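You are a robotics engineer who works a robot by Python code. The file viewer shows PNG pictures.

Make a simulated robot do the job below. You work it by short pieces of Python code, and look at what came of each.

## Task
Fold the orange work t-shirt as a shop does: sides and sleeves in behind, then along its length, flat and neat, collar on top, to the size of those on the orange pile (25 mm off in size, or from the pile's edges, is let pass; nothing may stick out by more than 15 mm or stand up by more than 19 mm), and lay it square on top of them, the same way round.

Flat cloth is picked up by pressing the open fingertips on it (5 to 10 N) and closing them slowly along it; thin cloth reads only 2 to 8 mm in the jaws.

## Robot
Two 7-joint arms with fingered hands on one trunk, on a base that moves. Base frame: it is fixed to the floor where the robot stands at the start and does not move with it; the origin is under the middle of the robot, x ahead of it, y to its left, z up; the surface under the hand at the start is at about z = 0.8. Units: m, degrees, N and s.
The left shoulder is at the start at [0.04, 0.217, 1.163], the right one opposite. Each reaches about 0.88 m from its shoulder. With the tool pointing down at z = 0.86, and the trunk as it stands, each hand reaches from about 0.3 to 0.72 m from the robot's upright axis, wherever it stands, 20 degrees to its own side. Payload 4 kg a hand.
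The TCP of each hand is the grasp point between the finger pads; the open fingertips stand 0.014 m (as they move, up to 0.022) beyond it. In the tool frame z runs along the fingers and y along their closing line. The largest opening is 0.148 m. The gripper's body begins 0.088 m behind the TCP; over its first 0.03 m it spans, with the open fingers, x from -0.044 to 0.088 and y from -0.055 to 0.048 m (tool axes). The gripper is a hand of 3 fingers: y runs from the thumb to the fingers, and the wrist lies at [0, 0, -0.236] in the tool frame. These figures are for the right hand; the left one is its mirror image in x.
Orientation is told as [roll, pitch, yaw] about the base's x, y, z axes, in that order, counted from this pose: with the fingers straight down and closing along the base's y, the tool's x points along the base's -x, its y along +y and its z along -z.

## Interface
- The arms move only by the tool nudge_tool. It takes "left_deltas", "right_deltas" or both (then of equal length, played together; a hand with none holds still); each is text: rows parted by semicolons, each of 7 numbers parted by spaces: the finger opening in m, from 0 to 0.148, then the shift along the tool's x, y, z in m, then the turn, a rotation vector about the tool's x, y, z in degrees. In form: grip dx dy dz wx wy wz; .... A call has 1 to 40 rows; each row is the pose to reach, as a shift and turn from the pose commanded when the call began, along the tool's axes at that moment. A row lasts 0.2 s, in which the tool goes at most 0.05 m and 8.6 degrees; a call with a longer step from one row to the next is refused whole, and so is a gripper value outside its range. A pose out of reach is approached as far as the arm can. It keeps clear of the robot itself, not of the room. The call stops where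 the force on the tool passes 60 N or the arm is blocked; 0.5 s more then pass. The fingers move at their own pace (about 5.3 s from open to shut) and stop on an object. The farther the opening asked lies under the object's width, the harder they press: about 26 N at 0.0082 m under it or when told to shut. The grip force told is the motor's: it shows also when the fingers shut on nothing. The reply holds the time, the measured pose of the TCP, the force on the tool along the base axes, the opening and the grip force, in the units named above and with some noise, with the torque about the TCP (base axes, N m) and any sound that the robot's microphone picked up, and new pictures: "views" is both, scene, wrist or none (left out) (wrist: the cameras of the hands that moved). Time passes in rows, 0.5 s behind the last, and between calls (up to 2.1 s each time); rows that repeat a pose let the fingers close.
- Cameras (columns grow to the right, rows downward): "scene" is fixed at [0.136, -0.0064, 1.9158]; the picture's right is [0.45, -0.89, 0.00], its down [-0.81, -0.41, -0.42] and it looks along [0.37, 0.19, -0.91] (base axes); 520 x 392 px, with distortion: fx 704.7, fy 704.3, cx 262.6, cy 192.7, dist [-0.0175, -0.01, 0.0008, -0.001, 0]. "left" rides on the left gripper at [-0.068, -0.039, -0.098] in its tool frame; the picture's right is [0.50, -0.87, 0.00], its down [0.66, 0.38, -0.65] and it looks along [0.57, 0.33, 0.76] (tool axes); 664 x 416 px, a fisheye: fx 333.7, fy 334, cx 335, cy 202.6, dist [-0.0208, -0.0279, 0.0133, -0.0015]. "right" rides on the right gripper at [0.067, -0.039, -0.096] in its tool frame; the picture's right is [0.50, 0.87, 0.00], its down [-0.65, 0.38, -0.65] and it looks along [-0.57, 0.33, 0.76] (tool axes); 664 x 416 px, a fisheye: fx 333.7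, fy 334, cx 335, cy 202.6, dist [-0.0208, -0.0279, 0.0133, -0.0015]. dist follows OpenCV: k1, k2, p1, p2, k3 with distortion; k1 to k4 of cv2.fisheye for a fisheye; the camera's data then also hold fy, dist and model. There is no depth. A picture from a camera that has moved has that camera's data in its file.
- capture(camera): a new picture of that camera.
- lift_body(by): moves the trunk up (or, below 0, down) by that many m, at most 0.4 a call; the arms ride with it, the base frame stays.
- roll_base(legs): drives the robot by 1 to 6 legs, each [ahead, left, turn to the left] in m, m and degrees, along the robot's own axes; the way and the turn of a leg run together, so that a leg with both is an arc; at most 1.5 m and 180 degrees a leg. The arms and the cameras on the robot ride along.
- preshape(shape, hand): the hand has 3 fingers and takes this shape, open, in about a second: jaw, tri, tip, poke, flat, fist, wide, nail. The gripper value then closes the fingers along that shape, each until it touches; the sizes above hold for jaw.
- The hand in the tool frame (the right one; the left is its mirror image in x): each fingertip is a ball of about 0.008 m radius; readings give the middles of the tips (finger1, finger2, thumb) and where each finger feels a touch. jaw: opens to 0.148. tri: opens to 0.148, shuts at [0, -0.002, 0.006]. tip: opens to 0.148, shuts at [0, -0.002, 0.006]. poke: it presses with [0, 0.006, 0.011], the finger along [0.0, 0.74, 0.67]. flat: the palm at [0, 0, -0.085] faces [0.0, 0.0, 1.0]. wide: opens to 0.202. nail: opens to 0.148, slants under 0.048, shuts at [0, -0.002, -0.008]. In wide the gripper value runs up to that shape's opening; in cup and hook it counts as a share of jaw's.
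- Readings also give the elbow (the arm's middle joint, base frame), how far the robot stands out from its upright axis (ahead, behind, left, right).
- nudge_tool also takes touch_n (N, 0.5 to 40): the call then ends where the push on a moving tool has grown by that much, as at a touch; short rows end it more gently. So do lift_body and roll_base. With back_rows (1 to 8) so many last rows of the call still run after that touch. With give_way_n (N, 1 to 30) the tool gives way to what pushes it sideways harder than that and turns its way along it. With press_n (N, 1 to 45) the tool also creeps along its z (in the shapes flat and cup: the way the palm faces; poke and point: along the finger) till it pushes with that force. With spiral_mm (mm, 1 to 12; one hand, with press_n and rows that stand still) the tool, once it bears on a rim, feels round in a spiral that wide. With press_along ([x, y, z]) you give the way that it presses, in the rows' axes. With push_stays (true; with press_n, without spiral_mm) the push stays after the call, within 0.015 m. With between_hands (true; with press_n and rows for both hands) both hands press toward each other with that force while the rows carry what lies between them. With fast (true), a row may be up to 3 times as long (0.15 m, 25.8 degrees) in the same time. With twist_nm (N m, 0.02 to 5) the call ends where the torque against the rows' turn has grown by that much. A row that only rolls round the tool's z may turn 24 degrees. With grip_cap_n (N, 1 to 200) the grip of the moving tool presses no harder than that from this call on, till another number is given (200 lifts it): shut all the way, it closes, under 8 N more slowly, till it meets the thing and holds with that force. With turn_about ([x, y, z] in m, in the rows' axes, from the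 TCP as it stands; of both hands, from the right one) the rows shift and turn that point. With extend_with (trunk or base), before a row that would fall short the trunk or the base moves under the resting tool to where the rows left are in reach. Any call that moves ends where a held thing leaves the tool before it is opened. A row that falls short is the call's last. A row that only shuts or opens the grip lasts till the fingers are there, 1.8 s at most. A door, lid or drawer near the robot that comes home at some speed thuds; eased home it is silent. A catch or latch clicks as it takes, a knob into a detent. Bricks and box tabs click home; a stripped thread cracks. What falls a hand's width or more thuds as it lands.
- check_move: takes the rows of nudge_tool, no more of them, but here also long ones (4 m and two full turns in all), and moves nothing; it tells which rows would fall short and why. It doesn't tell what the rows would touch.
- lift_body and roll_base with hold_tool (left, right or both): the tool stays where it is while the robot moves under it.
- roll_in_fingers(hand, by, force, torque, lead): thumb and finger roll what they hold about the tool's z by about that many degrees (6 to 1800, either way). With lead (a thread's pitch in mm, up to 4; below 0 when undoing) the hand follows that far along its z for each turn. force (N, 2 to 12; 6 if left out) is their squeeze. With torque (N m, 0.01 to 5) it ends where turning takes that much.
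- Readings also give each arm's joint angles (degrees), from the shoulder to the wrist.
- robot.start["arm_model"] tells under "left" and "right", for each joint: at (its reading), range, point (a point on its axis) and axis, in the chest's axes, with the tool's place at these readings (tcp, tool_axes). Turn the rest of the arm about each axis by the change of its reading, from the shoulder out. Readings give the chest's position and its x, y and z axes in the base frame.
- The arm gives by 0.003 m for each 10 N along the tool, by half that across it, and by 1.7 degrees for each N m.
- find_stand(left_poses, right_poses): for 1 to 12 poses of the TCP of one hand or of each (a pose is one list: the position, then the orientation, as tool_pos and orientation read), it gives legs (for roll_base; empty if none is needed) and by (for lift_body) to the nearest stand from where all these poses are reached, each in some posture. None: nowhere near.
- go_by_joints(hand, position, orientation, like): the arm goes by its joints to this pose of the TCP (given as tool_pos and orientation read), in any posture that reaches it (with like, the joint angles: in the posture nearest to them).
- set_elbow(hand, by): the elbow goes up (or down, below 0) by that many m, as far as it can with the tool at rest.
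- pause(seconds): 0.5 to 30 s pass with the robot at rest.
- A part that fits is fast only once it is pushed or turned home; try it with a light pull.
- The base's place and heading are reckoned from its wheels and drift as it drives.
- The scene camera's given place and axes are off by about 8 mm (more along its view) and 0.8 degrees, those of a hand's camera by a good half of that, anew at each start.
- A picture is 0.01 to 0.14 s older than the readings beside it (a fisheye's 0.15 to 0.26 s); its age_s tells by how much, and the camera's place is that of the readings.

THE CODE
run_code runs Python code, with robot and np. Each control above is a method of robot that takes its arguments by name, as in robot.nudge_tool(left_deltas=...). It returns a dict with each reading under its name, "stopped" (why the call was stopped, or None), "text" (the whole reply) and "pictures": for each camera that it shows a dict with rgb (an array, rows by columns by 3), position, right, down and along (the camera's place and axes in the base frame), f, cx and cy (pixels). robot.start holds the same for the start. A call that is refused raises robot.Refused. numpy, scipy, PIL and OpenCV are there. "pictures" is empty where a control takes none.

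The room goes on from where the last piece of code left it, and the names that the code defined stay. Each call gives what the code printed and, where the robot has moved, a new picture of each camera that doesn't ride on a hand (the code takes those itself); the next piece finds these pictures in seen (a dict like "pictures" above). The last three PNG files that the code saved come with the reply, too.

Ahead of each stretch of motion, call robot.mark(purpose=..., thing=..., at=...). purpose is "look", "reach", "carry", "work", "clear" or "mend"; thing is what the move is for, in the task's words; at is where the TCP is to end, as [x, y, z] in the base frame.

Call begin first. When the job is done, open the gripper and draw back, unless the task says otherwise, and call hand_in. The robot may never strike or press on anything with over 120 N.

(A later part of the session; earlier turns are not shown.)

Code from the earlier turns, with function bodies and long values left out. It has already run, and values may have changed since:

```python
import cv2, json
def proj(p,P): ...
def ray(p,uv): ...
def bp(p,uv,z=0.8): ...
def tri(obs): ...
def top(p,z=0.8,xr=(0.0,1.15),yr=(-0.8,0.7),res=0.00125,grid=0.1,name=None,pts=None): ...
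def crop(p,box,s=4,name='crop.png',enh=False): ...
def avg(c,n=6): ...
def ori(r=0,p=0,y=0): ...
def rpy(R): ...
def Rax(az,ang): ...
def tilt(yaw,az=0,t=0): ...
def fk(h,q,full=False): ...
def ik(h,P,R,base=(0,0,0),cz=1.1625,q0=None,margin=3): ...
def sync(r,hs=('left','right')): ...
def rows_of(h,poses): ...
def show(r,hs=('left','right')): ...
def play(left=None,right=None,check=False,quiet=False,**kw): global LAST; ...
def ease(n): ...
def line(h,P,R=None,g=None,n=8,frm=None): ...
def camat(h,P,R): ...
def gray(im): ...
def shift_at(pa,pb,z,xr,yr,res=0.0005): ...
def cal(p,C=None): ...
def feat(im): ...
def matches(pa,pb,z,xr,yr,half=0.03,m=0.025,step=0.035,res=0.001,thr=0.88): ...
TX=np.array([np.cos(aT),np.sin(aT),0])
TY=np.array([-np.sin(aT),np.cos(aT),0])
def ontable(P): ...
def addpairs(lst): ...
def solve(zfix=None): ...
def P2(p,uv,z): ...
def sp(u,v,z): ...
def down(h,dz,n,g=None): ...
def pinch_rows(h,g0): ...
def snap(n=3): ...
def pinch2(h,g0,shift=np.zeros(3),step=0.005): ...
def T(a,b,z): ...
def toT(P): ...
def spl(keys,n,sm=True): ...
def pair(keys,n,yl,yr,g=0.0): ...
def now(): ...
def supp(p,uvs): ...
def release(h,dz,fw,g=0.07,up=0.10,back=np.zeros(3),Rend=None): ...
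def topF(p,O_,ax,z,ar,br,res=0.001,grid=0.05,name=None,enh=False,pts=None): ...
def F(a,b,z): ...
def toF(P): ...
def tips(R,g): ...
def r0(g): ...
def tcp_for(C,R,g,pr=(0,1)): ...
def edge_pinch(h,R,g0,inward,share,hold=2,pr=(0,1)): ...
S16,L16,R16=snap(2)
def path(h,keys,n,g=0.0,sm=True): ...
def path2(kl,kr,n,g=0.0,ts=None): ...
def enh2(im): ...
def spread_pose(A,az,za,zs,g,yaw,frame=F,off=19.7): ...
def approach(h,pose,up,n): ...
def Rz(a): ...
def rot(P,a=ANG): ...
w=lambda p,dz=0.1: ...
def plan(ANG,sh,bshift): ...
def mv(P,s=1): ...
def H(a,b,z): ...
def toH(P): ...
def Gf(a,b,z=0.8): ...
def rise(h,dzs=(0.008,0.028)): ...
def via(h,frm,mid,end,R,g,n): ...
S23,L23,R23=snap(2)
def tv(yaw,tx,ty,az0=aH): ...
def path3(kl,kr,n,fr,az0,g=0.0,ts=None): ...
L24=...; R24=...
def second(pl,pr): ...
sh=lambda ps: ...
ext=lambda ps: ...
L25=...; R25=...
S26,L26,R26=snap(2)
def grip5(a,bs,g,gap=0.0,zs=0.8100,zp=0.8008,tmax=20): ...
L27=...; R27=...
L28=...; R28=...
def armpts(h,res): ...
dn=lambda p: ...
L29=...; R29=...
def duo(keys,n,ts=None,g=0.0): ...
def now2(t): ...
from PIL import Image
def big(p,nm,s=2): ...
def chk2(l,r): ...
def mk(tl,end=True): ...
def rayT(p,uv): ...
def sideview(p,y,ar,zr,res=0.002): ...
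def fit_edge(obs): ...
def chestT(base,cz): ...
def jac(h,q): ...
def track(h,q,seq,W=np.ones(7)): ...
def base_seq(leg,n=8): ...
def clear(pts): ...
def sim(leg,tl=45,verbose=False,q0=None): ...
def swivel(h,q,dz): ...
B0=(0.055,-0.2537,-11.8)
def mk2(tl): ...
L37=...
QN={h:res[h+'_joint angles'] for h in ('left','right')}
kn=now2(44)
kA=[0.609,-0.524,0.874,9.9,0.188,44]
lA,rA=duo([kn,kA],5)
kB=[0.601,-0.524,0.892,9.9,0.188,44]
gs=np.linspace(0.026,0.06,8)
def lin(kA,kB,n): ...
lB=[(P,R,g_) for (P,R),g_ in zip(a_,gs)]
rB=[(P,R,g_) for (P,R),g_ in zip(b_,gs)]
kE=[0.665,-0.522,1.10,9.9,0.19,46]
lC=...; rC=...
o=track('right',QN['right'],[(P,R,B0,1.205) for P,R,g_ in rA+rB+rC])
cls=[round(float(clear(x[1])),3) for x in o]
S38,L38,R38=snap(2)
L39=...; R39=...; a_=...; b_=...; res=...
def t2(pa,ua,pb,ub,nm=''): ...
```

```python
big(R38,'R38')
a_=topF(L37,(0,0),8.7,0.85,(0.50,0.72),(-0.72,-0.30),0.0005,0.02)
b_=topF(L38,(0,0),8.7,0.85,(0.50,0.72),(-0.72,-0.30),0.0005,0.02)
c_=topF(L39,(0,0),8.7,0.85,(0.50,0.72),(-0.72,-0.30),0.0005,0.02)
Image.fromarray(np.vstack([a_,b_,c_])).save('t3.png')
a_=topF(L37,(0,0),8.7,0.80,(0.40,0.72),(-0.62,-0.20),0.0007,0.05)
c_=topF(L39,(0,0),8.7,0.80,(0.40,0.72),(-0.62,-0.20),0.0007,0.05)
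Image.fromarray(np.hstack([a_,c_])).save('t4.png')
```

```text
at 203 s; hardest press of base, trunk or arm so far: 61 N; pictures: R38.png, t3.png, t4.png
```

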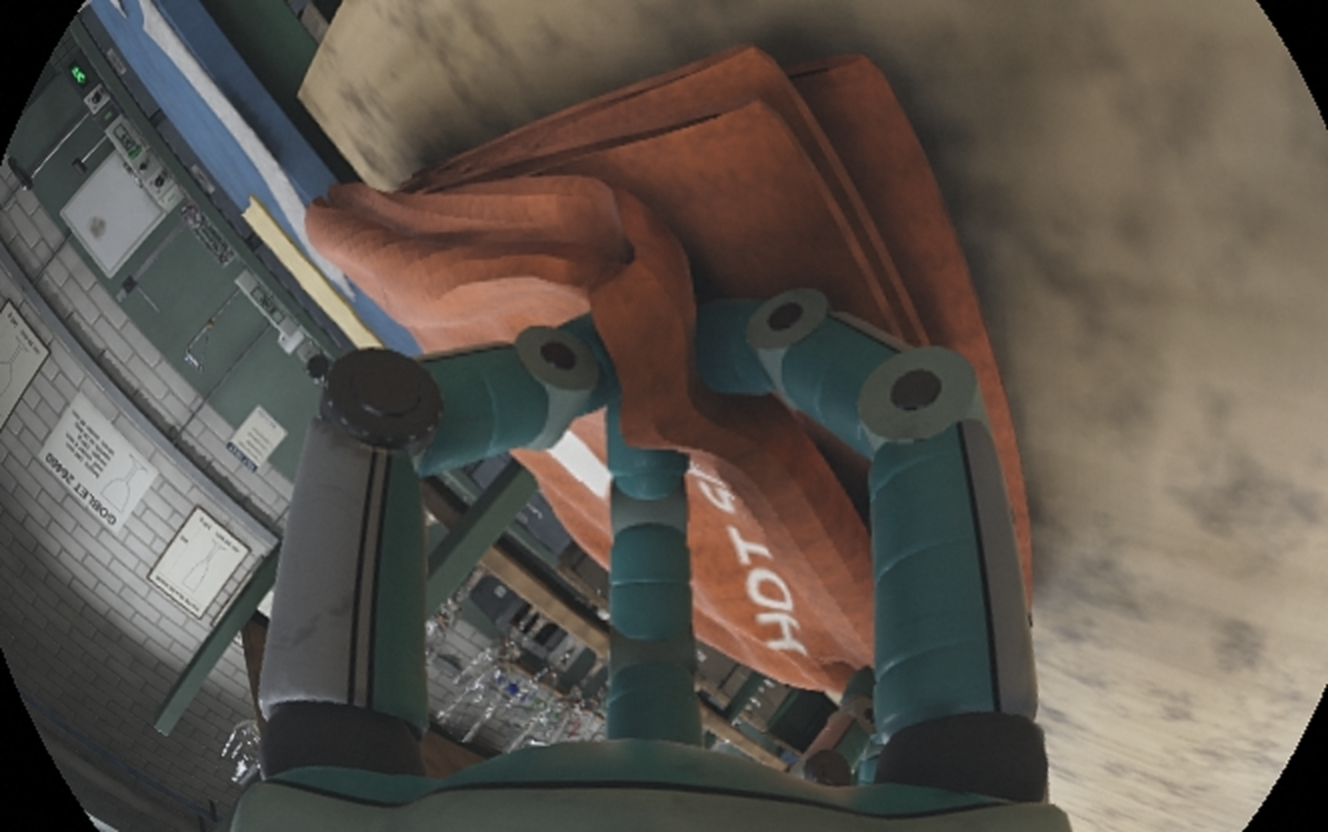

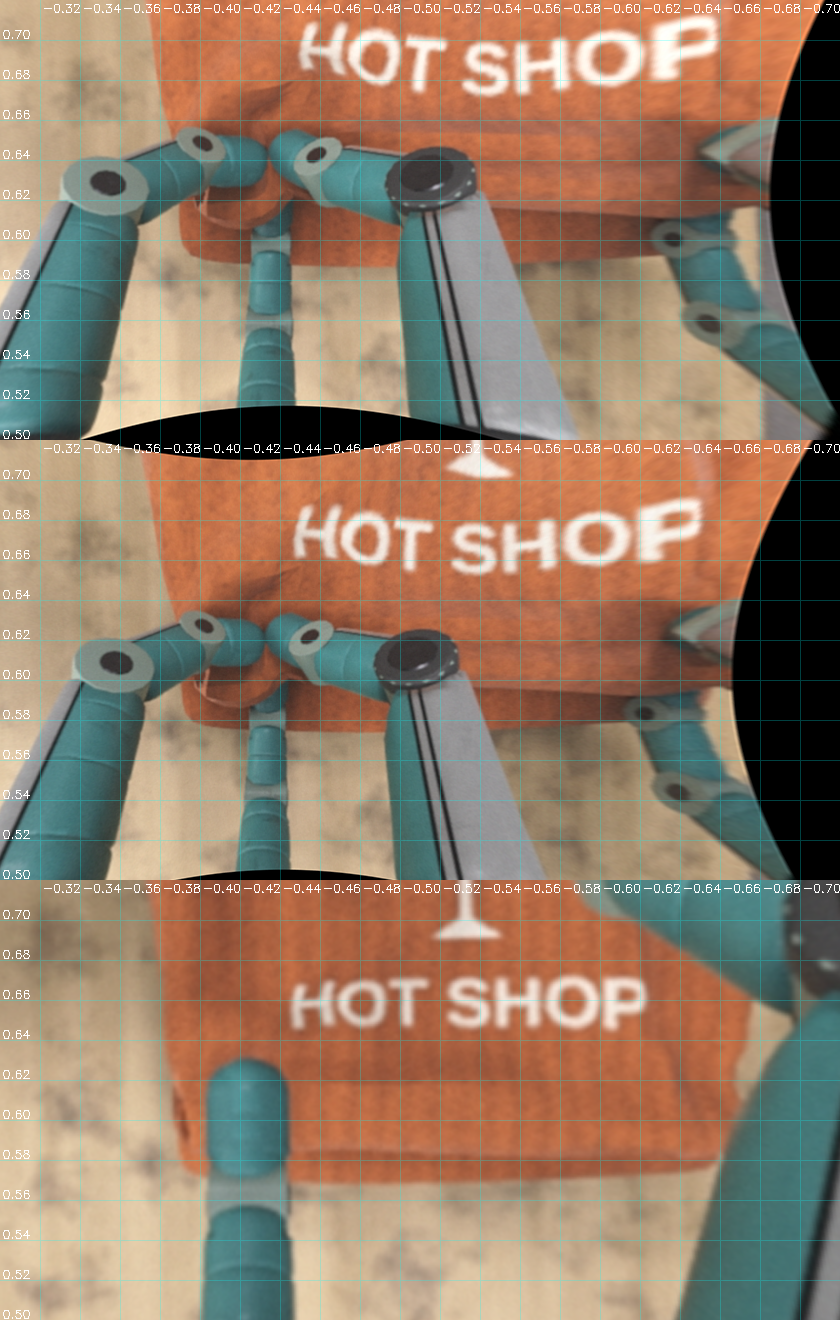

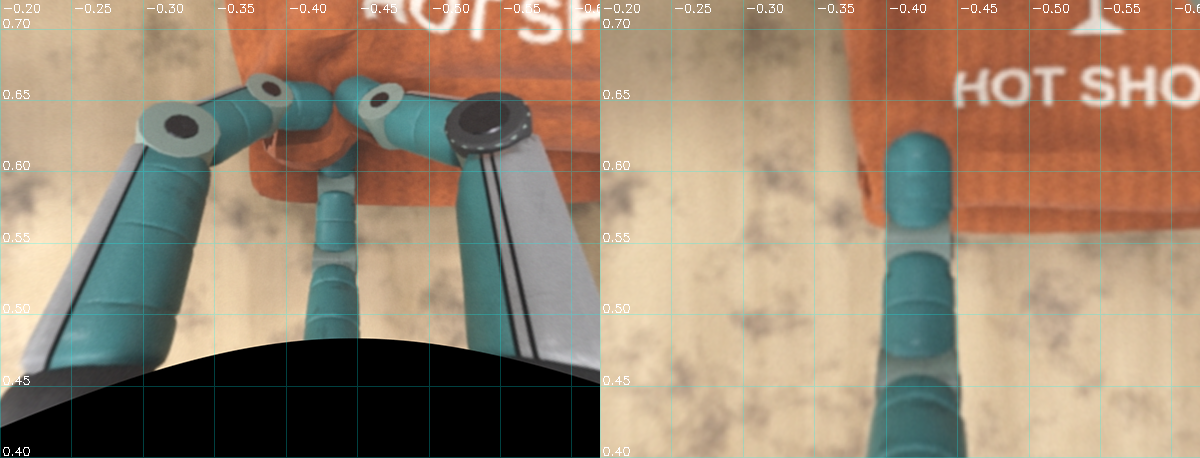

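```python
Ss=sorted([k for k,v in globals().items() if isinstance(v,dict) and 'rgb' in v and k[0]=='S' and k[1:].isdigit()],key=lambda k:int(k[1:]))
print(Ss)
ims=[]
first=robot.start['pictures']['scene']['rgb']
for k in ['start']+Ss:
    if k!='start' and int(k[1:])>31: continue
    im=(first if k=='start' else globals()[k]['rgb']).copy(); im=cv2.resize(im,(312,235),interpolation=cv2.INTER_AREA); cv2.putText(im,k,(4,16),0,0.6,(255,255,255),2); ims.append(im)
while len(ims)%5: ims.append(np.zeros_like(ims[0]))
Image.fromarray(np.vstack([np.hstack(ims[i:i+5]) for i in range(0,len(ims),5)])).save('sheet.png')
```

```text
['S0', 'S1', 'S3', 'S4', 'S6', 'S7', 'S8', 'S9', 'S10', 'S11', 'S12', 'S13', 'S14', 'S15', 'S16', 'S17', 'S18', 'S19', 'S20', 'S21', 'S22', 'S23', 'S24', 'S25', 'S26', 'S27', 'S28', 'S29', 'S30', 'S31', 'S32', 'S33', 'S34', 'S35', 'S36', 'S37', 'S38', 'S39']
at 203 s; hardest press of base, trunk or arm so far: 61 N; pictures: sheet.png
```

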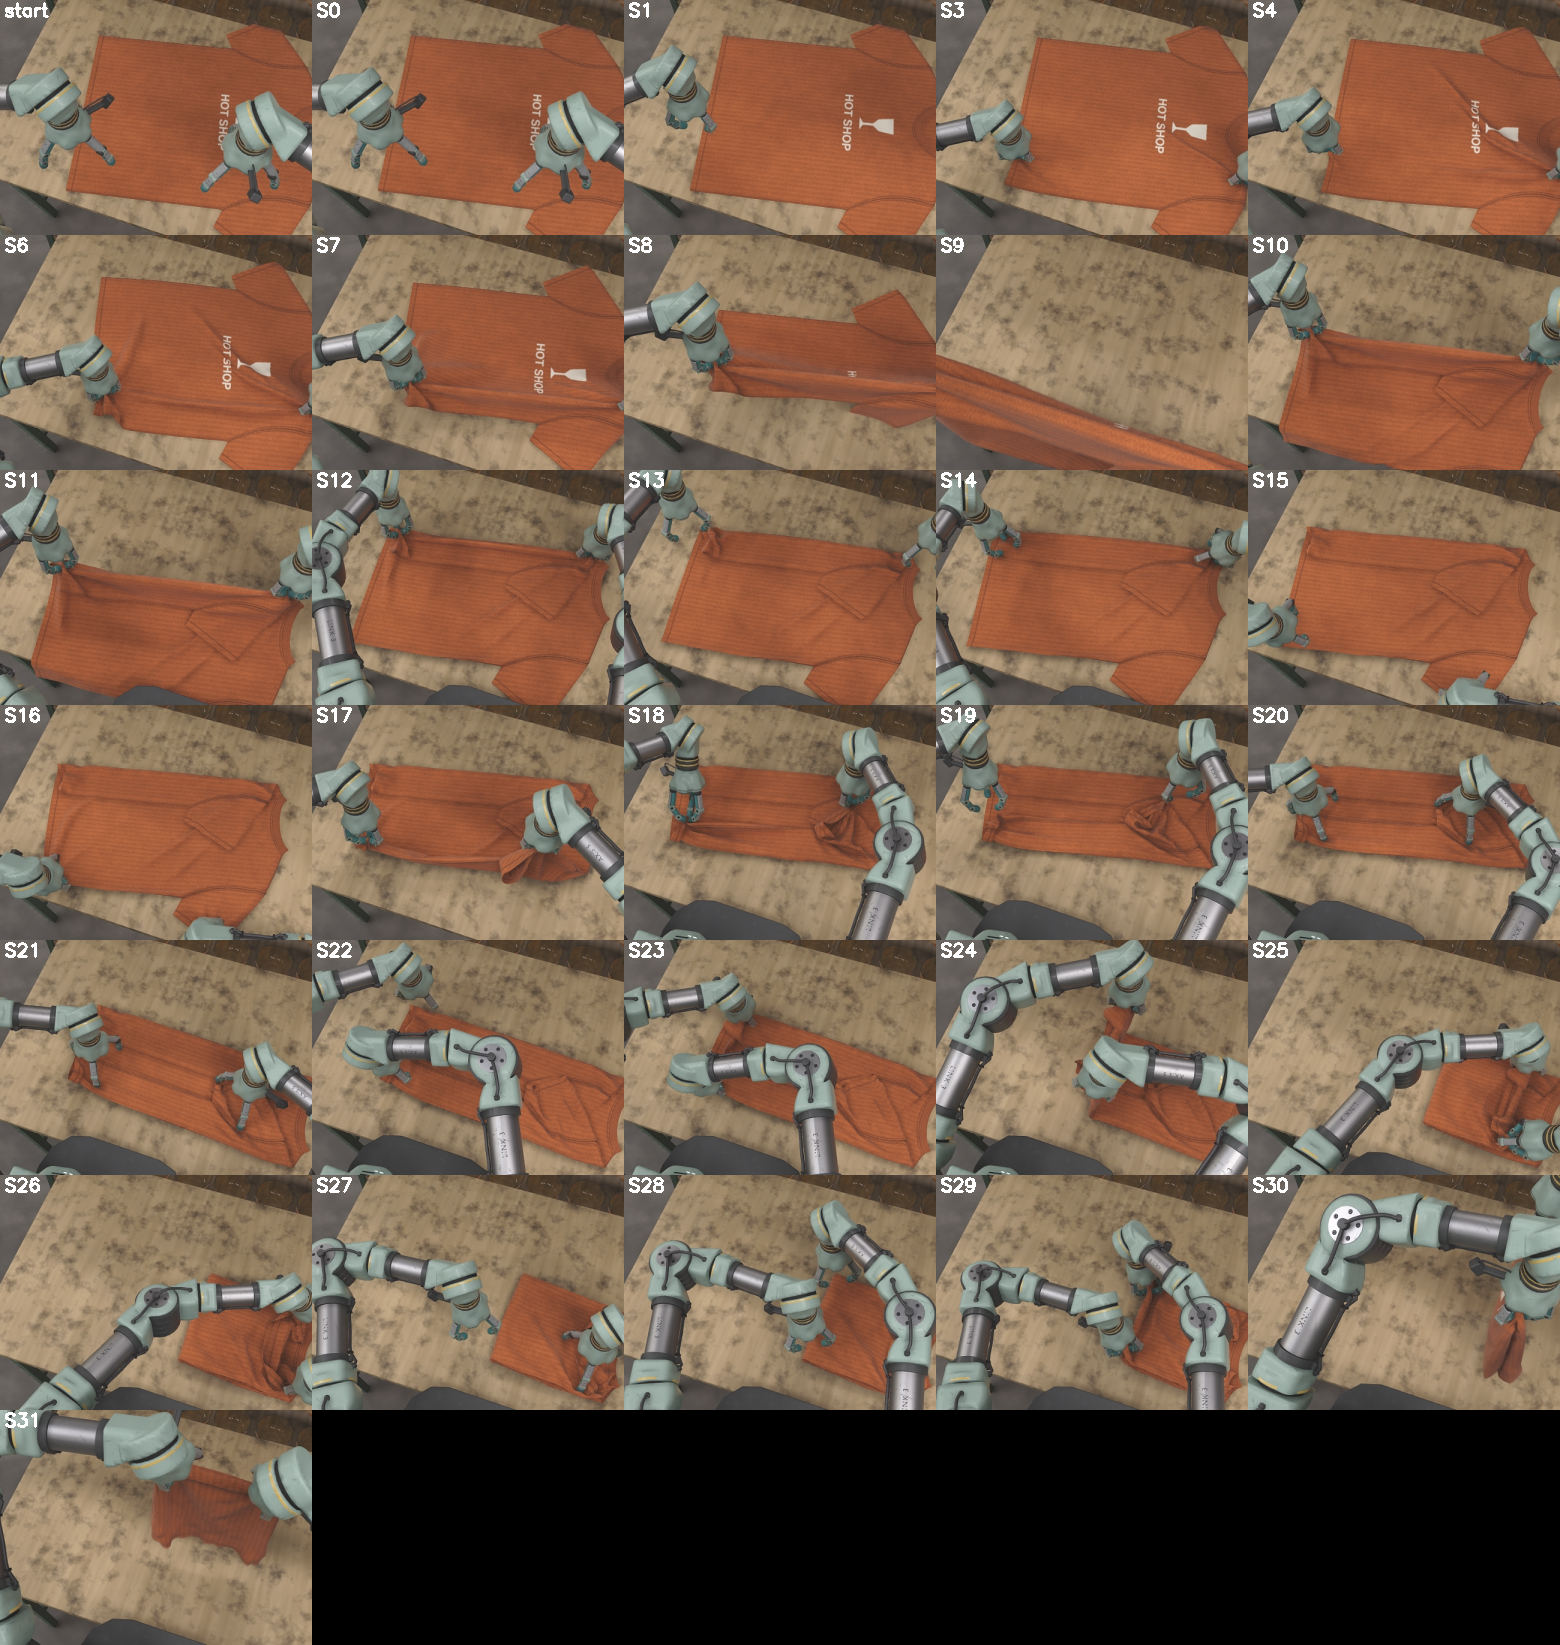

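```python
a_=topF(S16,(0,0),8.7,0.803,(0.35,0.98),(-0.30,0.62),0.001,0.05)
b_=topF(S23,(0,0),8.7,0.803,(0.35,0.98),(-0.30,0.62),0.001,0.05)
Image.fromarray(np.vstack([a_,b_])).save('old.png')
big(L27,'oL27'); big(R27,'oR27')
```

```text
at 203 s; hardest press of base, trunk or arm so far: 61 N; pictures: old.png, oL27.png, oR27.png
```

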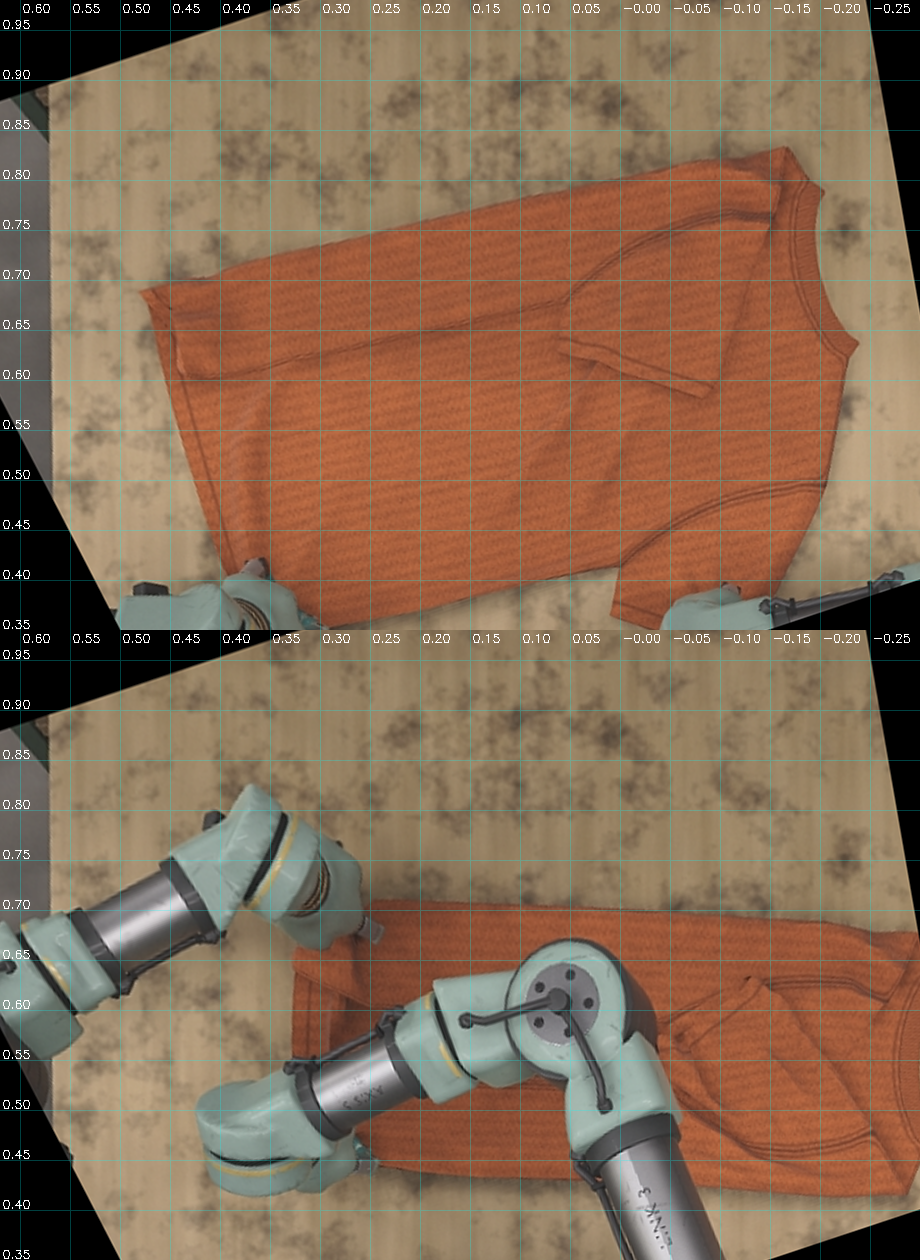

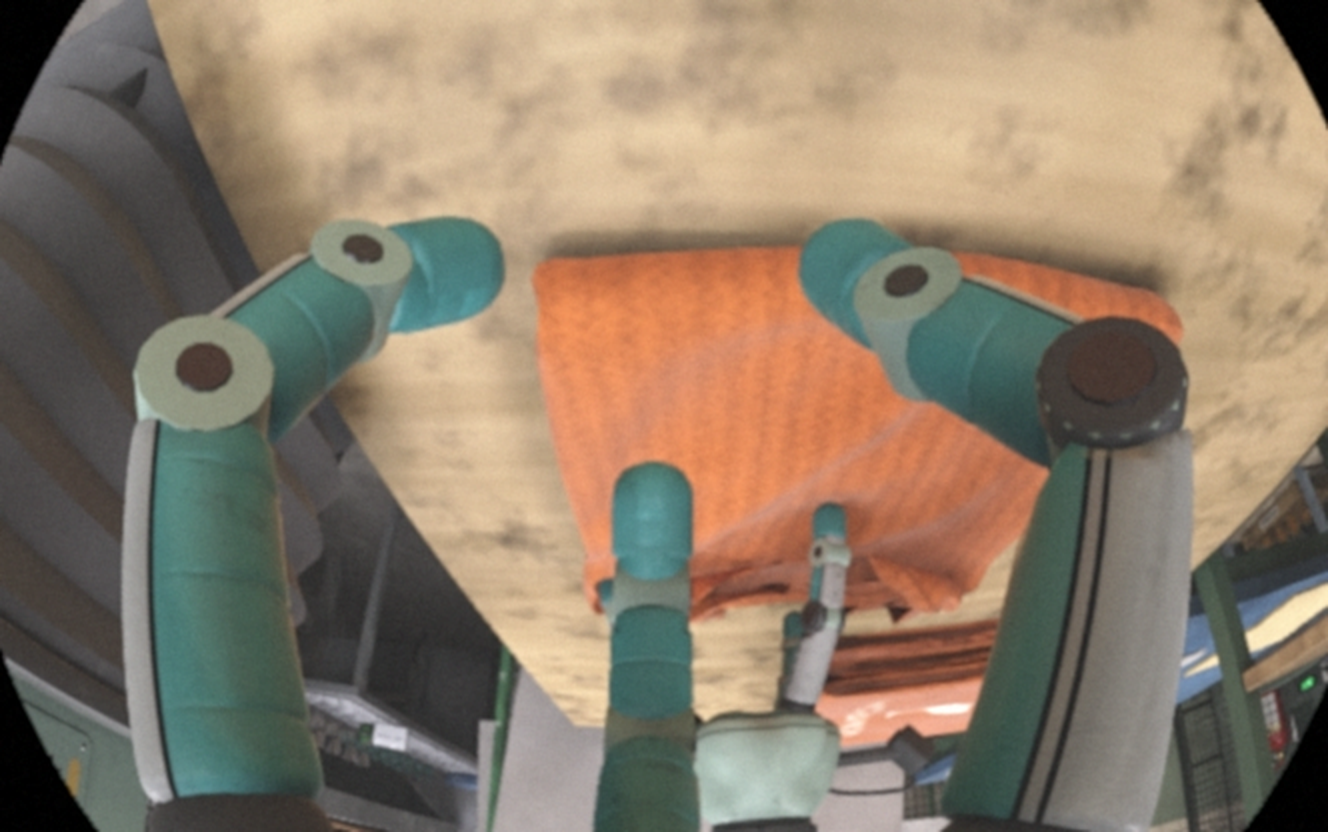

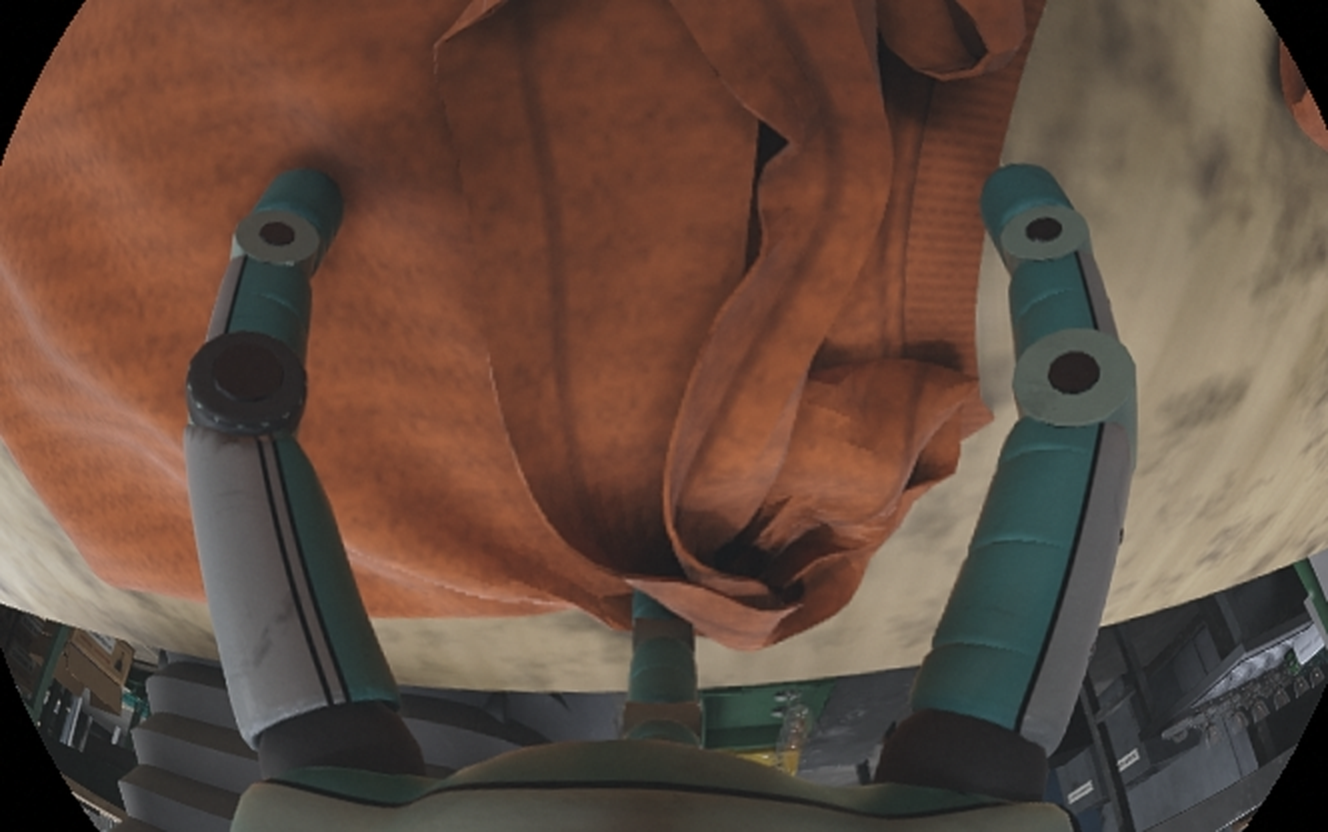

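```python
L39b=avg('left',12); L39b['cam']='left'; R39b=avg('right',12); R39b['cam']='right'
from scipy.ndimage import uniform_filter, gaussian_filter
def warp(p,z,ar,br,res):
    a=np.arange(ar[1],ar[0],-res); b=np.arange(br[1],br[0],-res); aa,bb=np.meshgrid(a,b,indexing='ij')
    P=aa[...,None]*TX+bb[...,None]*TY+np.array([0,0,z]); q=cal(p); uv=proj(q,P).astype(np.float32)
    rgb=cv2.remap(p['rgb'].astype(np.float32),uv[...,0],uv[...,1],cv2.INTER_CUBIC)
    ok=(rgb[...,0]>rgb[...,1]*1.05)&(rgb[...,0]>40)
    return np.log(np.maximum(rgb.mean(-1),5)),ok
def sweep(pa,pb,zs,ar,br,res=0.001,win=25,dx=0.0):
    sc=[]
    for z in zs:
        A,oa=warp(pa,z,ar,br,res); Bm,ob=warp(pb,z,(ar[0]+dx,ar[1]+dx),br,res); n=min(len(A),len(Bm)); A,Bm,oa,ob=A[:n],Bm[:n],oa[:n],ob[:n]
        A=gaussian_filter(A,1.0)-gaussian_filter(A,5); Bm=gaussian_filter(Bm,1.0)-gaussian_filter(Bm,5)
        A=np.clip(A,-.06,.06); Bm=np.clip(Bm,-.06,.06)
        c=uniform_filter(A*Bm,win)/np.sqrt(uniform_filter(A*A,win)*uniform_filter(Bm*Bm,win)+1e-10)
        c[uniform_filter((oa&ob).astype(float),win)<0.95]=-1; sc.append(c)
    sc=np.array(sc); return np.array(zs)[sc.argmax(0)],sc.max(0)
ar,br=(0.55,0.96),(-0.71,-0.33)
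best=None
for dx in (-0.002,0,0.001,0.002,0.003):
    Z,C=sweep(L39b,R39b,np.arange(0.845,0.905,0.001),ar,br,dx=dx); m=C[C>-1].mean(); print(dx,round(m,3))
    if best is None or m>best[0]: best=(m,Z,C,dx)
_,Z,C,dx=best
import matplotlib; matplotlib.use('Agg'); import matplotlib.pyplot as plt
fig,ax=plt.subplots(1,2,figsize=(13,7)); Zm=np.where(C>0.45,Z,np.nan)
im=ax[0].imshow(Zm,extent=(br[1],br[0],ar[0],ar[1]),cmap='turbo',vmin=0.845,vmax=0.9); plt.colorbar(im,ax=ax[0])
ax[1].imshow(topF(L39b,(0,0),8.7,0.87,ar,br,0.0006,0,enh=True),extent=(br[1],br[0],ar[0],ar[1])); plt.tight_layout(); plt.savefig('hm.png',dpi=100)
```

```text
-0.002 0.431
0 0.443
0.001 0.455
0.002 0.469
0.003 0.471
Traceback (most recent call last):
  File "code83", line 24, in <module>
    import matplotlib; matplotlib.use('Agg'); import matplotlib.pyplot as plt
    ^^^^^^^^^^^^^^^^^
ModuleNotFoundError: No module named 'matplotlib'
at 203 s; hardest press of base, trunk or arm so far: 61 N; pictures: none, as the robot has not moved
```

```python
def hmap(Z,C,ar,br,name=None,thr=0.45,side=None,lo=0.845,hi=0.9):
    im=cv2.applyColorMap(np.clip((Z-lo)/(hi-lo)*255,0,255).astype(np.uint8),cv2.COLORMAP_TURBO)[...,::-1].copy(); im[C<thr]=0
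    im=cv2.resize(im,None,fx=2,fy=2,interpolation=cv2.INTER_NEAREST)
    for i in range(12,Z.shape[0],20):
        for j in range(12,Z.shape[1],20):
            m=C[i-4:i+5,j-4:j+5]>thr
            if m.mean()>0.5: cv2.putText(im,f'{np.median(Z[i-4:i+5,j-4:j+5][m])*1000-800:.0f}',(2*j-9,2*i+4),0,0.42,(255,255,255) if np.median(Z[i-4:i+5,j-4:j+5][m])<0.858 else (0,0,0),1,cv2.LINE_AA)
    if side is not None:
        side=cv2.resize(side,(im.shape[1],im.shape[0])); im=np.hstack([im,side])
    if name: Image.fromarray(im).save(name)
    return im
hmap(Z,C,ar,br,'hm.png',side=topF(L39b,(0,0),8.7,0.87,ar,br,0.0005,0.05,enh=False));
```

```text
at 203 s; hardest press of base, trunk or arm so far: 61 N; pictures: hm.png
```

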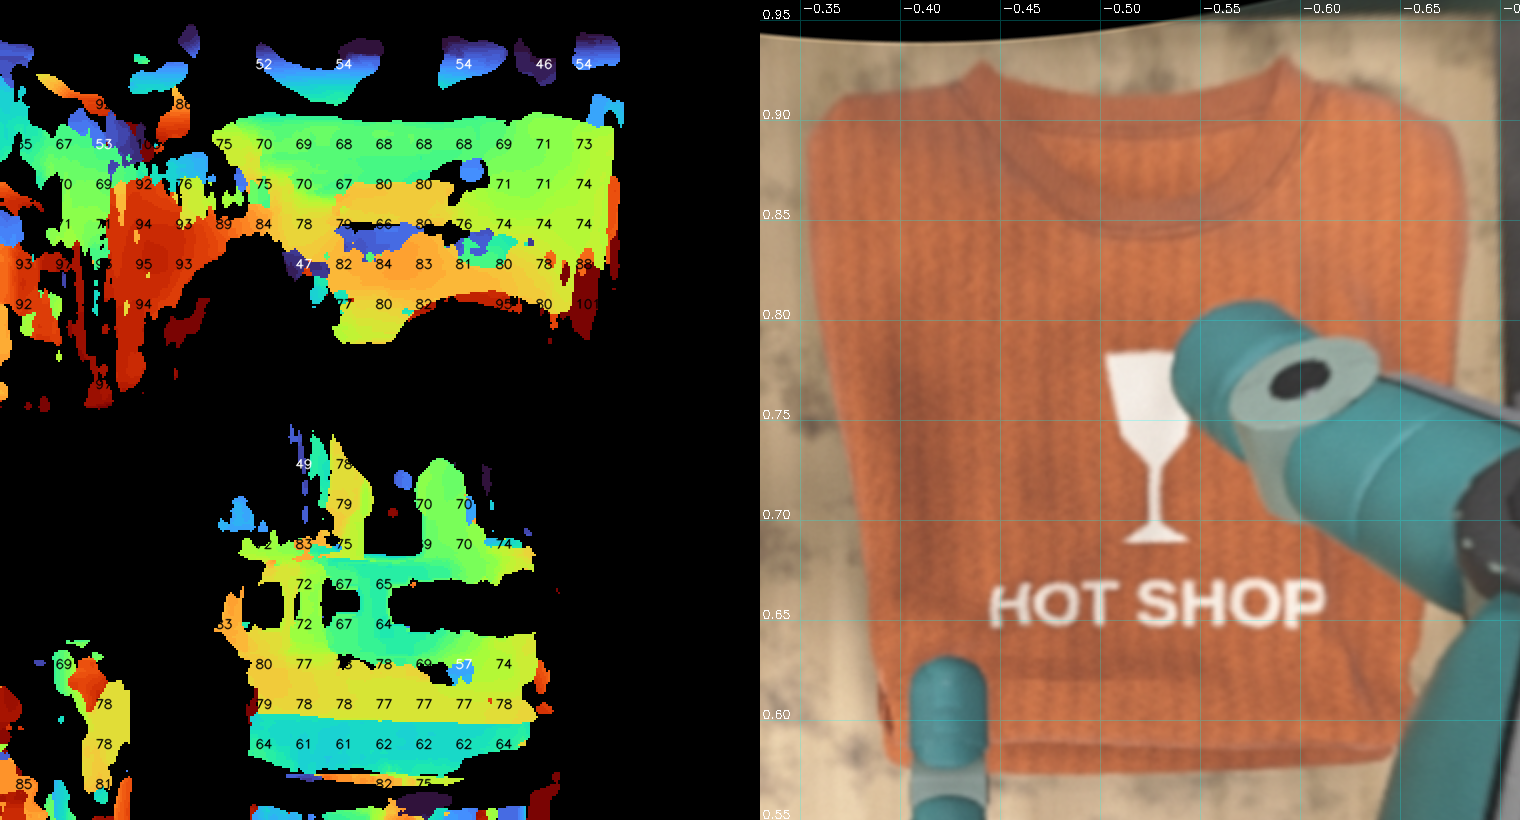

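```python
import linecache
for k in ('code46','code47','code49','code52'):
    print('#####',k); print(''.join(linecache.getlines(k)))
ims=[cv2.resize(p['rgb'],None,fx=1.1,fy=1.1) for p in (L23,R23,L24,R24,L25,R25,L26,R26)]
Image.fromarray(np.vstack([np.hstack(ims[i:i+2]) for i in range(0,8,2)])).save('old.png')
ims=[cv2.resize(p['rgb'],None,fx=1.1,fy=1.1) for p in (L28,R28,L29,R29)]
Image.fromarray(np.vstack([np.hstack(ims[i:i+2]) for i in range(0,4,2)])).save('old2.png')
```

```text
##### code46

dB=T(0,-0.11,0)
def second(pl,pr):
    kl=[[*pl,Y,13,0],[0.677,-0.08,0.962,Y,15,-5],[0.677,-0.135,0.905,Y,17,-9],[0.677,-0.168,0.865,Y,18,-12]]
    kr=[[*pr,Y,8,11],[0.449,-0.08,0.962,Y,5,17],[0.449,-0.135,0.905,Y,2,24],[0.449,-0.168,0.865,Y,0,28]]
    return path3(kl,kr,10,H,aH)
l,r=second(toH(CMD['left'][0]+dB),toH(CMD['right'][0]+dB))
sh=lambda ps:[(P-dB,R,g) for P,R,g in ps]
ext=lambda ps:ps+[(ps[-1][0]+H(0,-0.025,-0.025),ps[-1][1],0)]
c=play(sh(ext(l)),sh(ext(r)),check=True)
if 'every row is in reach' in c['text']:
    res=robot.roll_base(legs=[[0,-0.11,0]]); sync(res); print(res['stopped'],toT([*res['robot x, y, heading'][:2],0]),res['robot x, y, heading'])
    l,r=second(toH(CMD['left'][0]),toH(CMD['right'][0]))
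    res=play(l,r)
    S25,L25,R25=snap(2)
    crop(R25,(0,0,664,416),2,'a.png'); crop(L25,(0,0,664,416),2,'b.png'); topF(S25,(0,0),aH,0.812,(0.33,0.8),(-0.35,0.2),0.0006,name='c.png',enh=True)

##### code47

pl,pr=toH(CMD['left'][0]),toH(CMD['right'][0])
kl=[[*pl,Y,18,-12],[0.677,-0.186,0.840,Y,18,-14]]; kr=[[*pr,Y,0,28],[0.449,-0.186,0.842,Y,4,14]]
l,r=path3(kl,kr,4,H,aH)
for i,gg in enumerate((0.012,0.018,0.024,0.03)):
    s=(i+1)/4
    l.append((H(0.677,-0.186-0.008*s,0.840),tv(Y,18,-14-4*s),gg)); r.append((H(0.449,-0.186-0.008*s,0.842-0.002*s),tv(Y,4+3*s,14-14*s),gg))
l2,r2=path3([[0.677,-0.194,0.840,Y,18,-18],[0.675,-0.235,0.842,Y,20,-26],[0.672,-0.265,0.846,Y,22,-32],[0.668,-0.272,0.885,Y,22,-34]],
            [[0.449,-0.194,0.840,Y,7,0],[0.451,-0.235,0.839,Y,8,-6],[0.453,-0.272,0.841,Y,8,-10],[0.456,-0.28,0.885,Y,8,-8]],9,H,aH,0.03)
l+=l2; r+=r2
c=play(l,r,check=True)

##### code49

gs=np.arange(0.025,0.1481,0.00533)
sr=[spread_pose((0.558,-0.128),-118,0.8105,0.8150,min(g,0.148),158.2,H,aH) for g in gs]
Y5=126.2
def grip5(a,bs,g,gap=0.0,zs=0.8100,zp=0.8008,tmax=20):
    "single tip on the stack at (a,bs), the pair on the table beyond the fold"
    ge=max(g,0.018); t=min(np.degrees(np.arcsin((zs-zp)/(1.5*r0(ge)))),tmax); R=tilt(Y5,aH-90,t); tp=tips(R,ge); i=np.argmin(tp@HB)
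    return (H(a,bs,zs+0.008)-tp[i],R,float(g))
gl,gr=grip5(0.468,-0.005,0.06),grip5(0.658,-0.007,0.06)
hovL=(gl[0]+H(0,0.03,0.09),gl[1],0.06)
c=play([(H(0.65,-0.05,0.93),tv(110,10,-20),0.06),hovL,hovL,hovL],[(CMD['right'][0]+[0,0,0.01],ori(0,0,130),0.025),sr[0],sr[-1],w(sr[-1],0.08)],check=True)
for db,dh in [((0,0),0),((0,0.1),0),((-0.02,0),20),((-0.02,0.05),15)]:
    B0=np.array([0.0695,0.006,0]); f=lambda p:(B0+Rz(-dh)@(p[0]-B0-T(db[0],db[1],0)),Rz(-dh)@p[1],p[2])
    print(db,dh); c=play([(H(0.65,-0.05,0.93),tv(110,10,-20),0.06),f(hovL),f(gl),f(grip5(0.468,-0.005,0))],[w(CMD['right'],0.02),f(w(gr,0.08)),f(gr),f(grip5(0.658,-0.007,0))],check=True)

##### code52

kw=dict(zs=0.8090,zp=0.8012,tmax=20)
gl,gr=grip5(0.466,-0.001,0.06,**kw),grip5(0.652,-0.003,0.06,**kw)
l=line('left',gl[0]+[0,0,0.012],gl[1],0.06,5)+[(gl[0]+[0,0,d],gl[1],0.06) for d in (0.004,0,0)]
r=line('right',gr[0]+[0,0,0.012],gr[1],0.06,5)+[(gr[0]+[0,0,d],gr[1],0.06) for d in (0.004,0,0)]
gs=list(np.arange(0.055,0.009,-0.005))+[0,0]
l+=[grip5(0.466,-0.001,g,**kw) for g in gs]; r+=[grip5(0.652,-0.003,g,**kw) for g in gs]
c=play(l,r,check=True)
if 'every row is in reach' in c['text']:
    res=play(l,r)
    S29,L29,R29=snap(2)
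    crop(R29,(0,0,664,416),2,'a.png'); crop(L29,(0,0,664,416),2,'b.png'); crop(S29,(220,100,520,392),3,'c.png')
at 203 s; hardest press of base, trunk or arm so far: 61 N; pictures: old.png, old2.png
```

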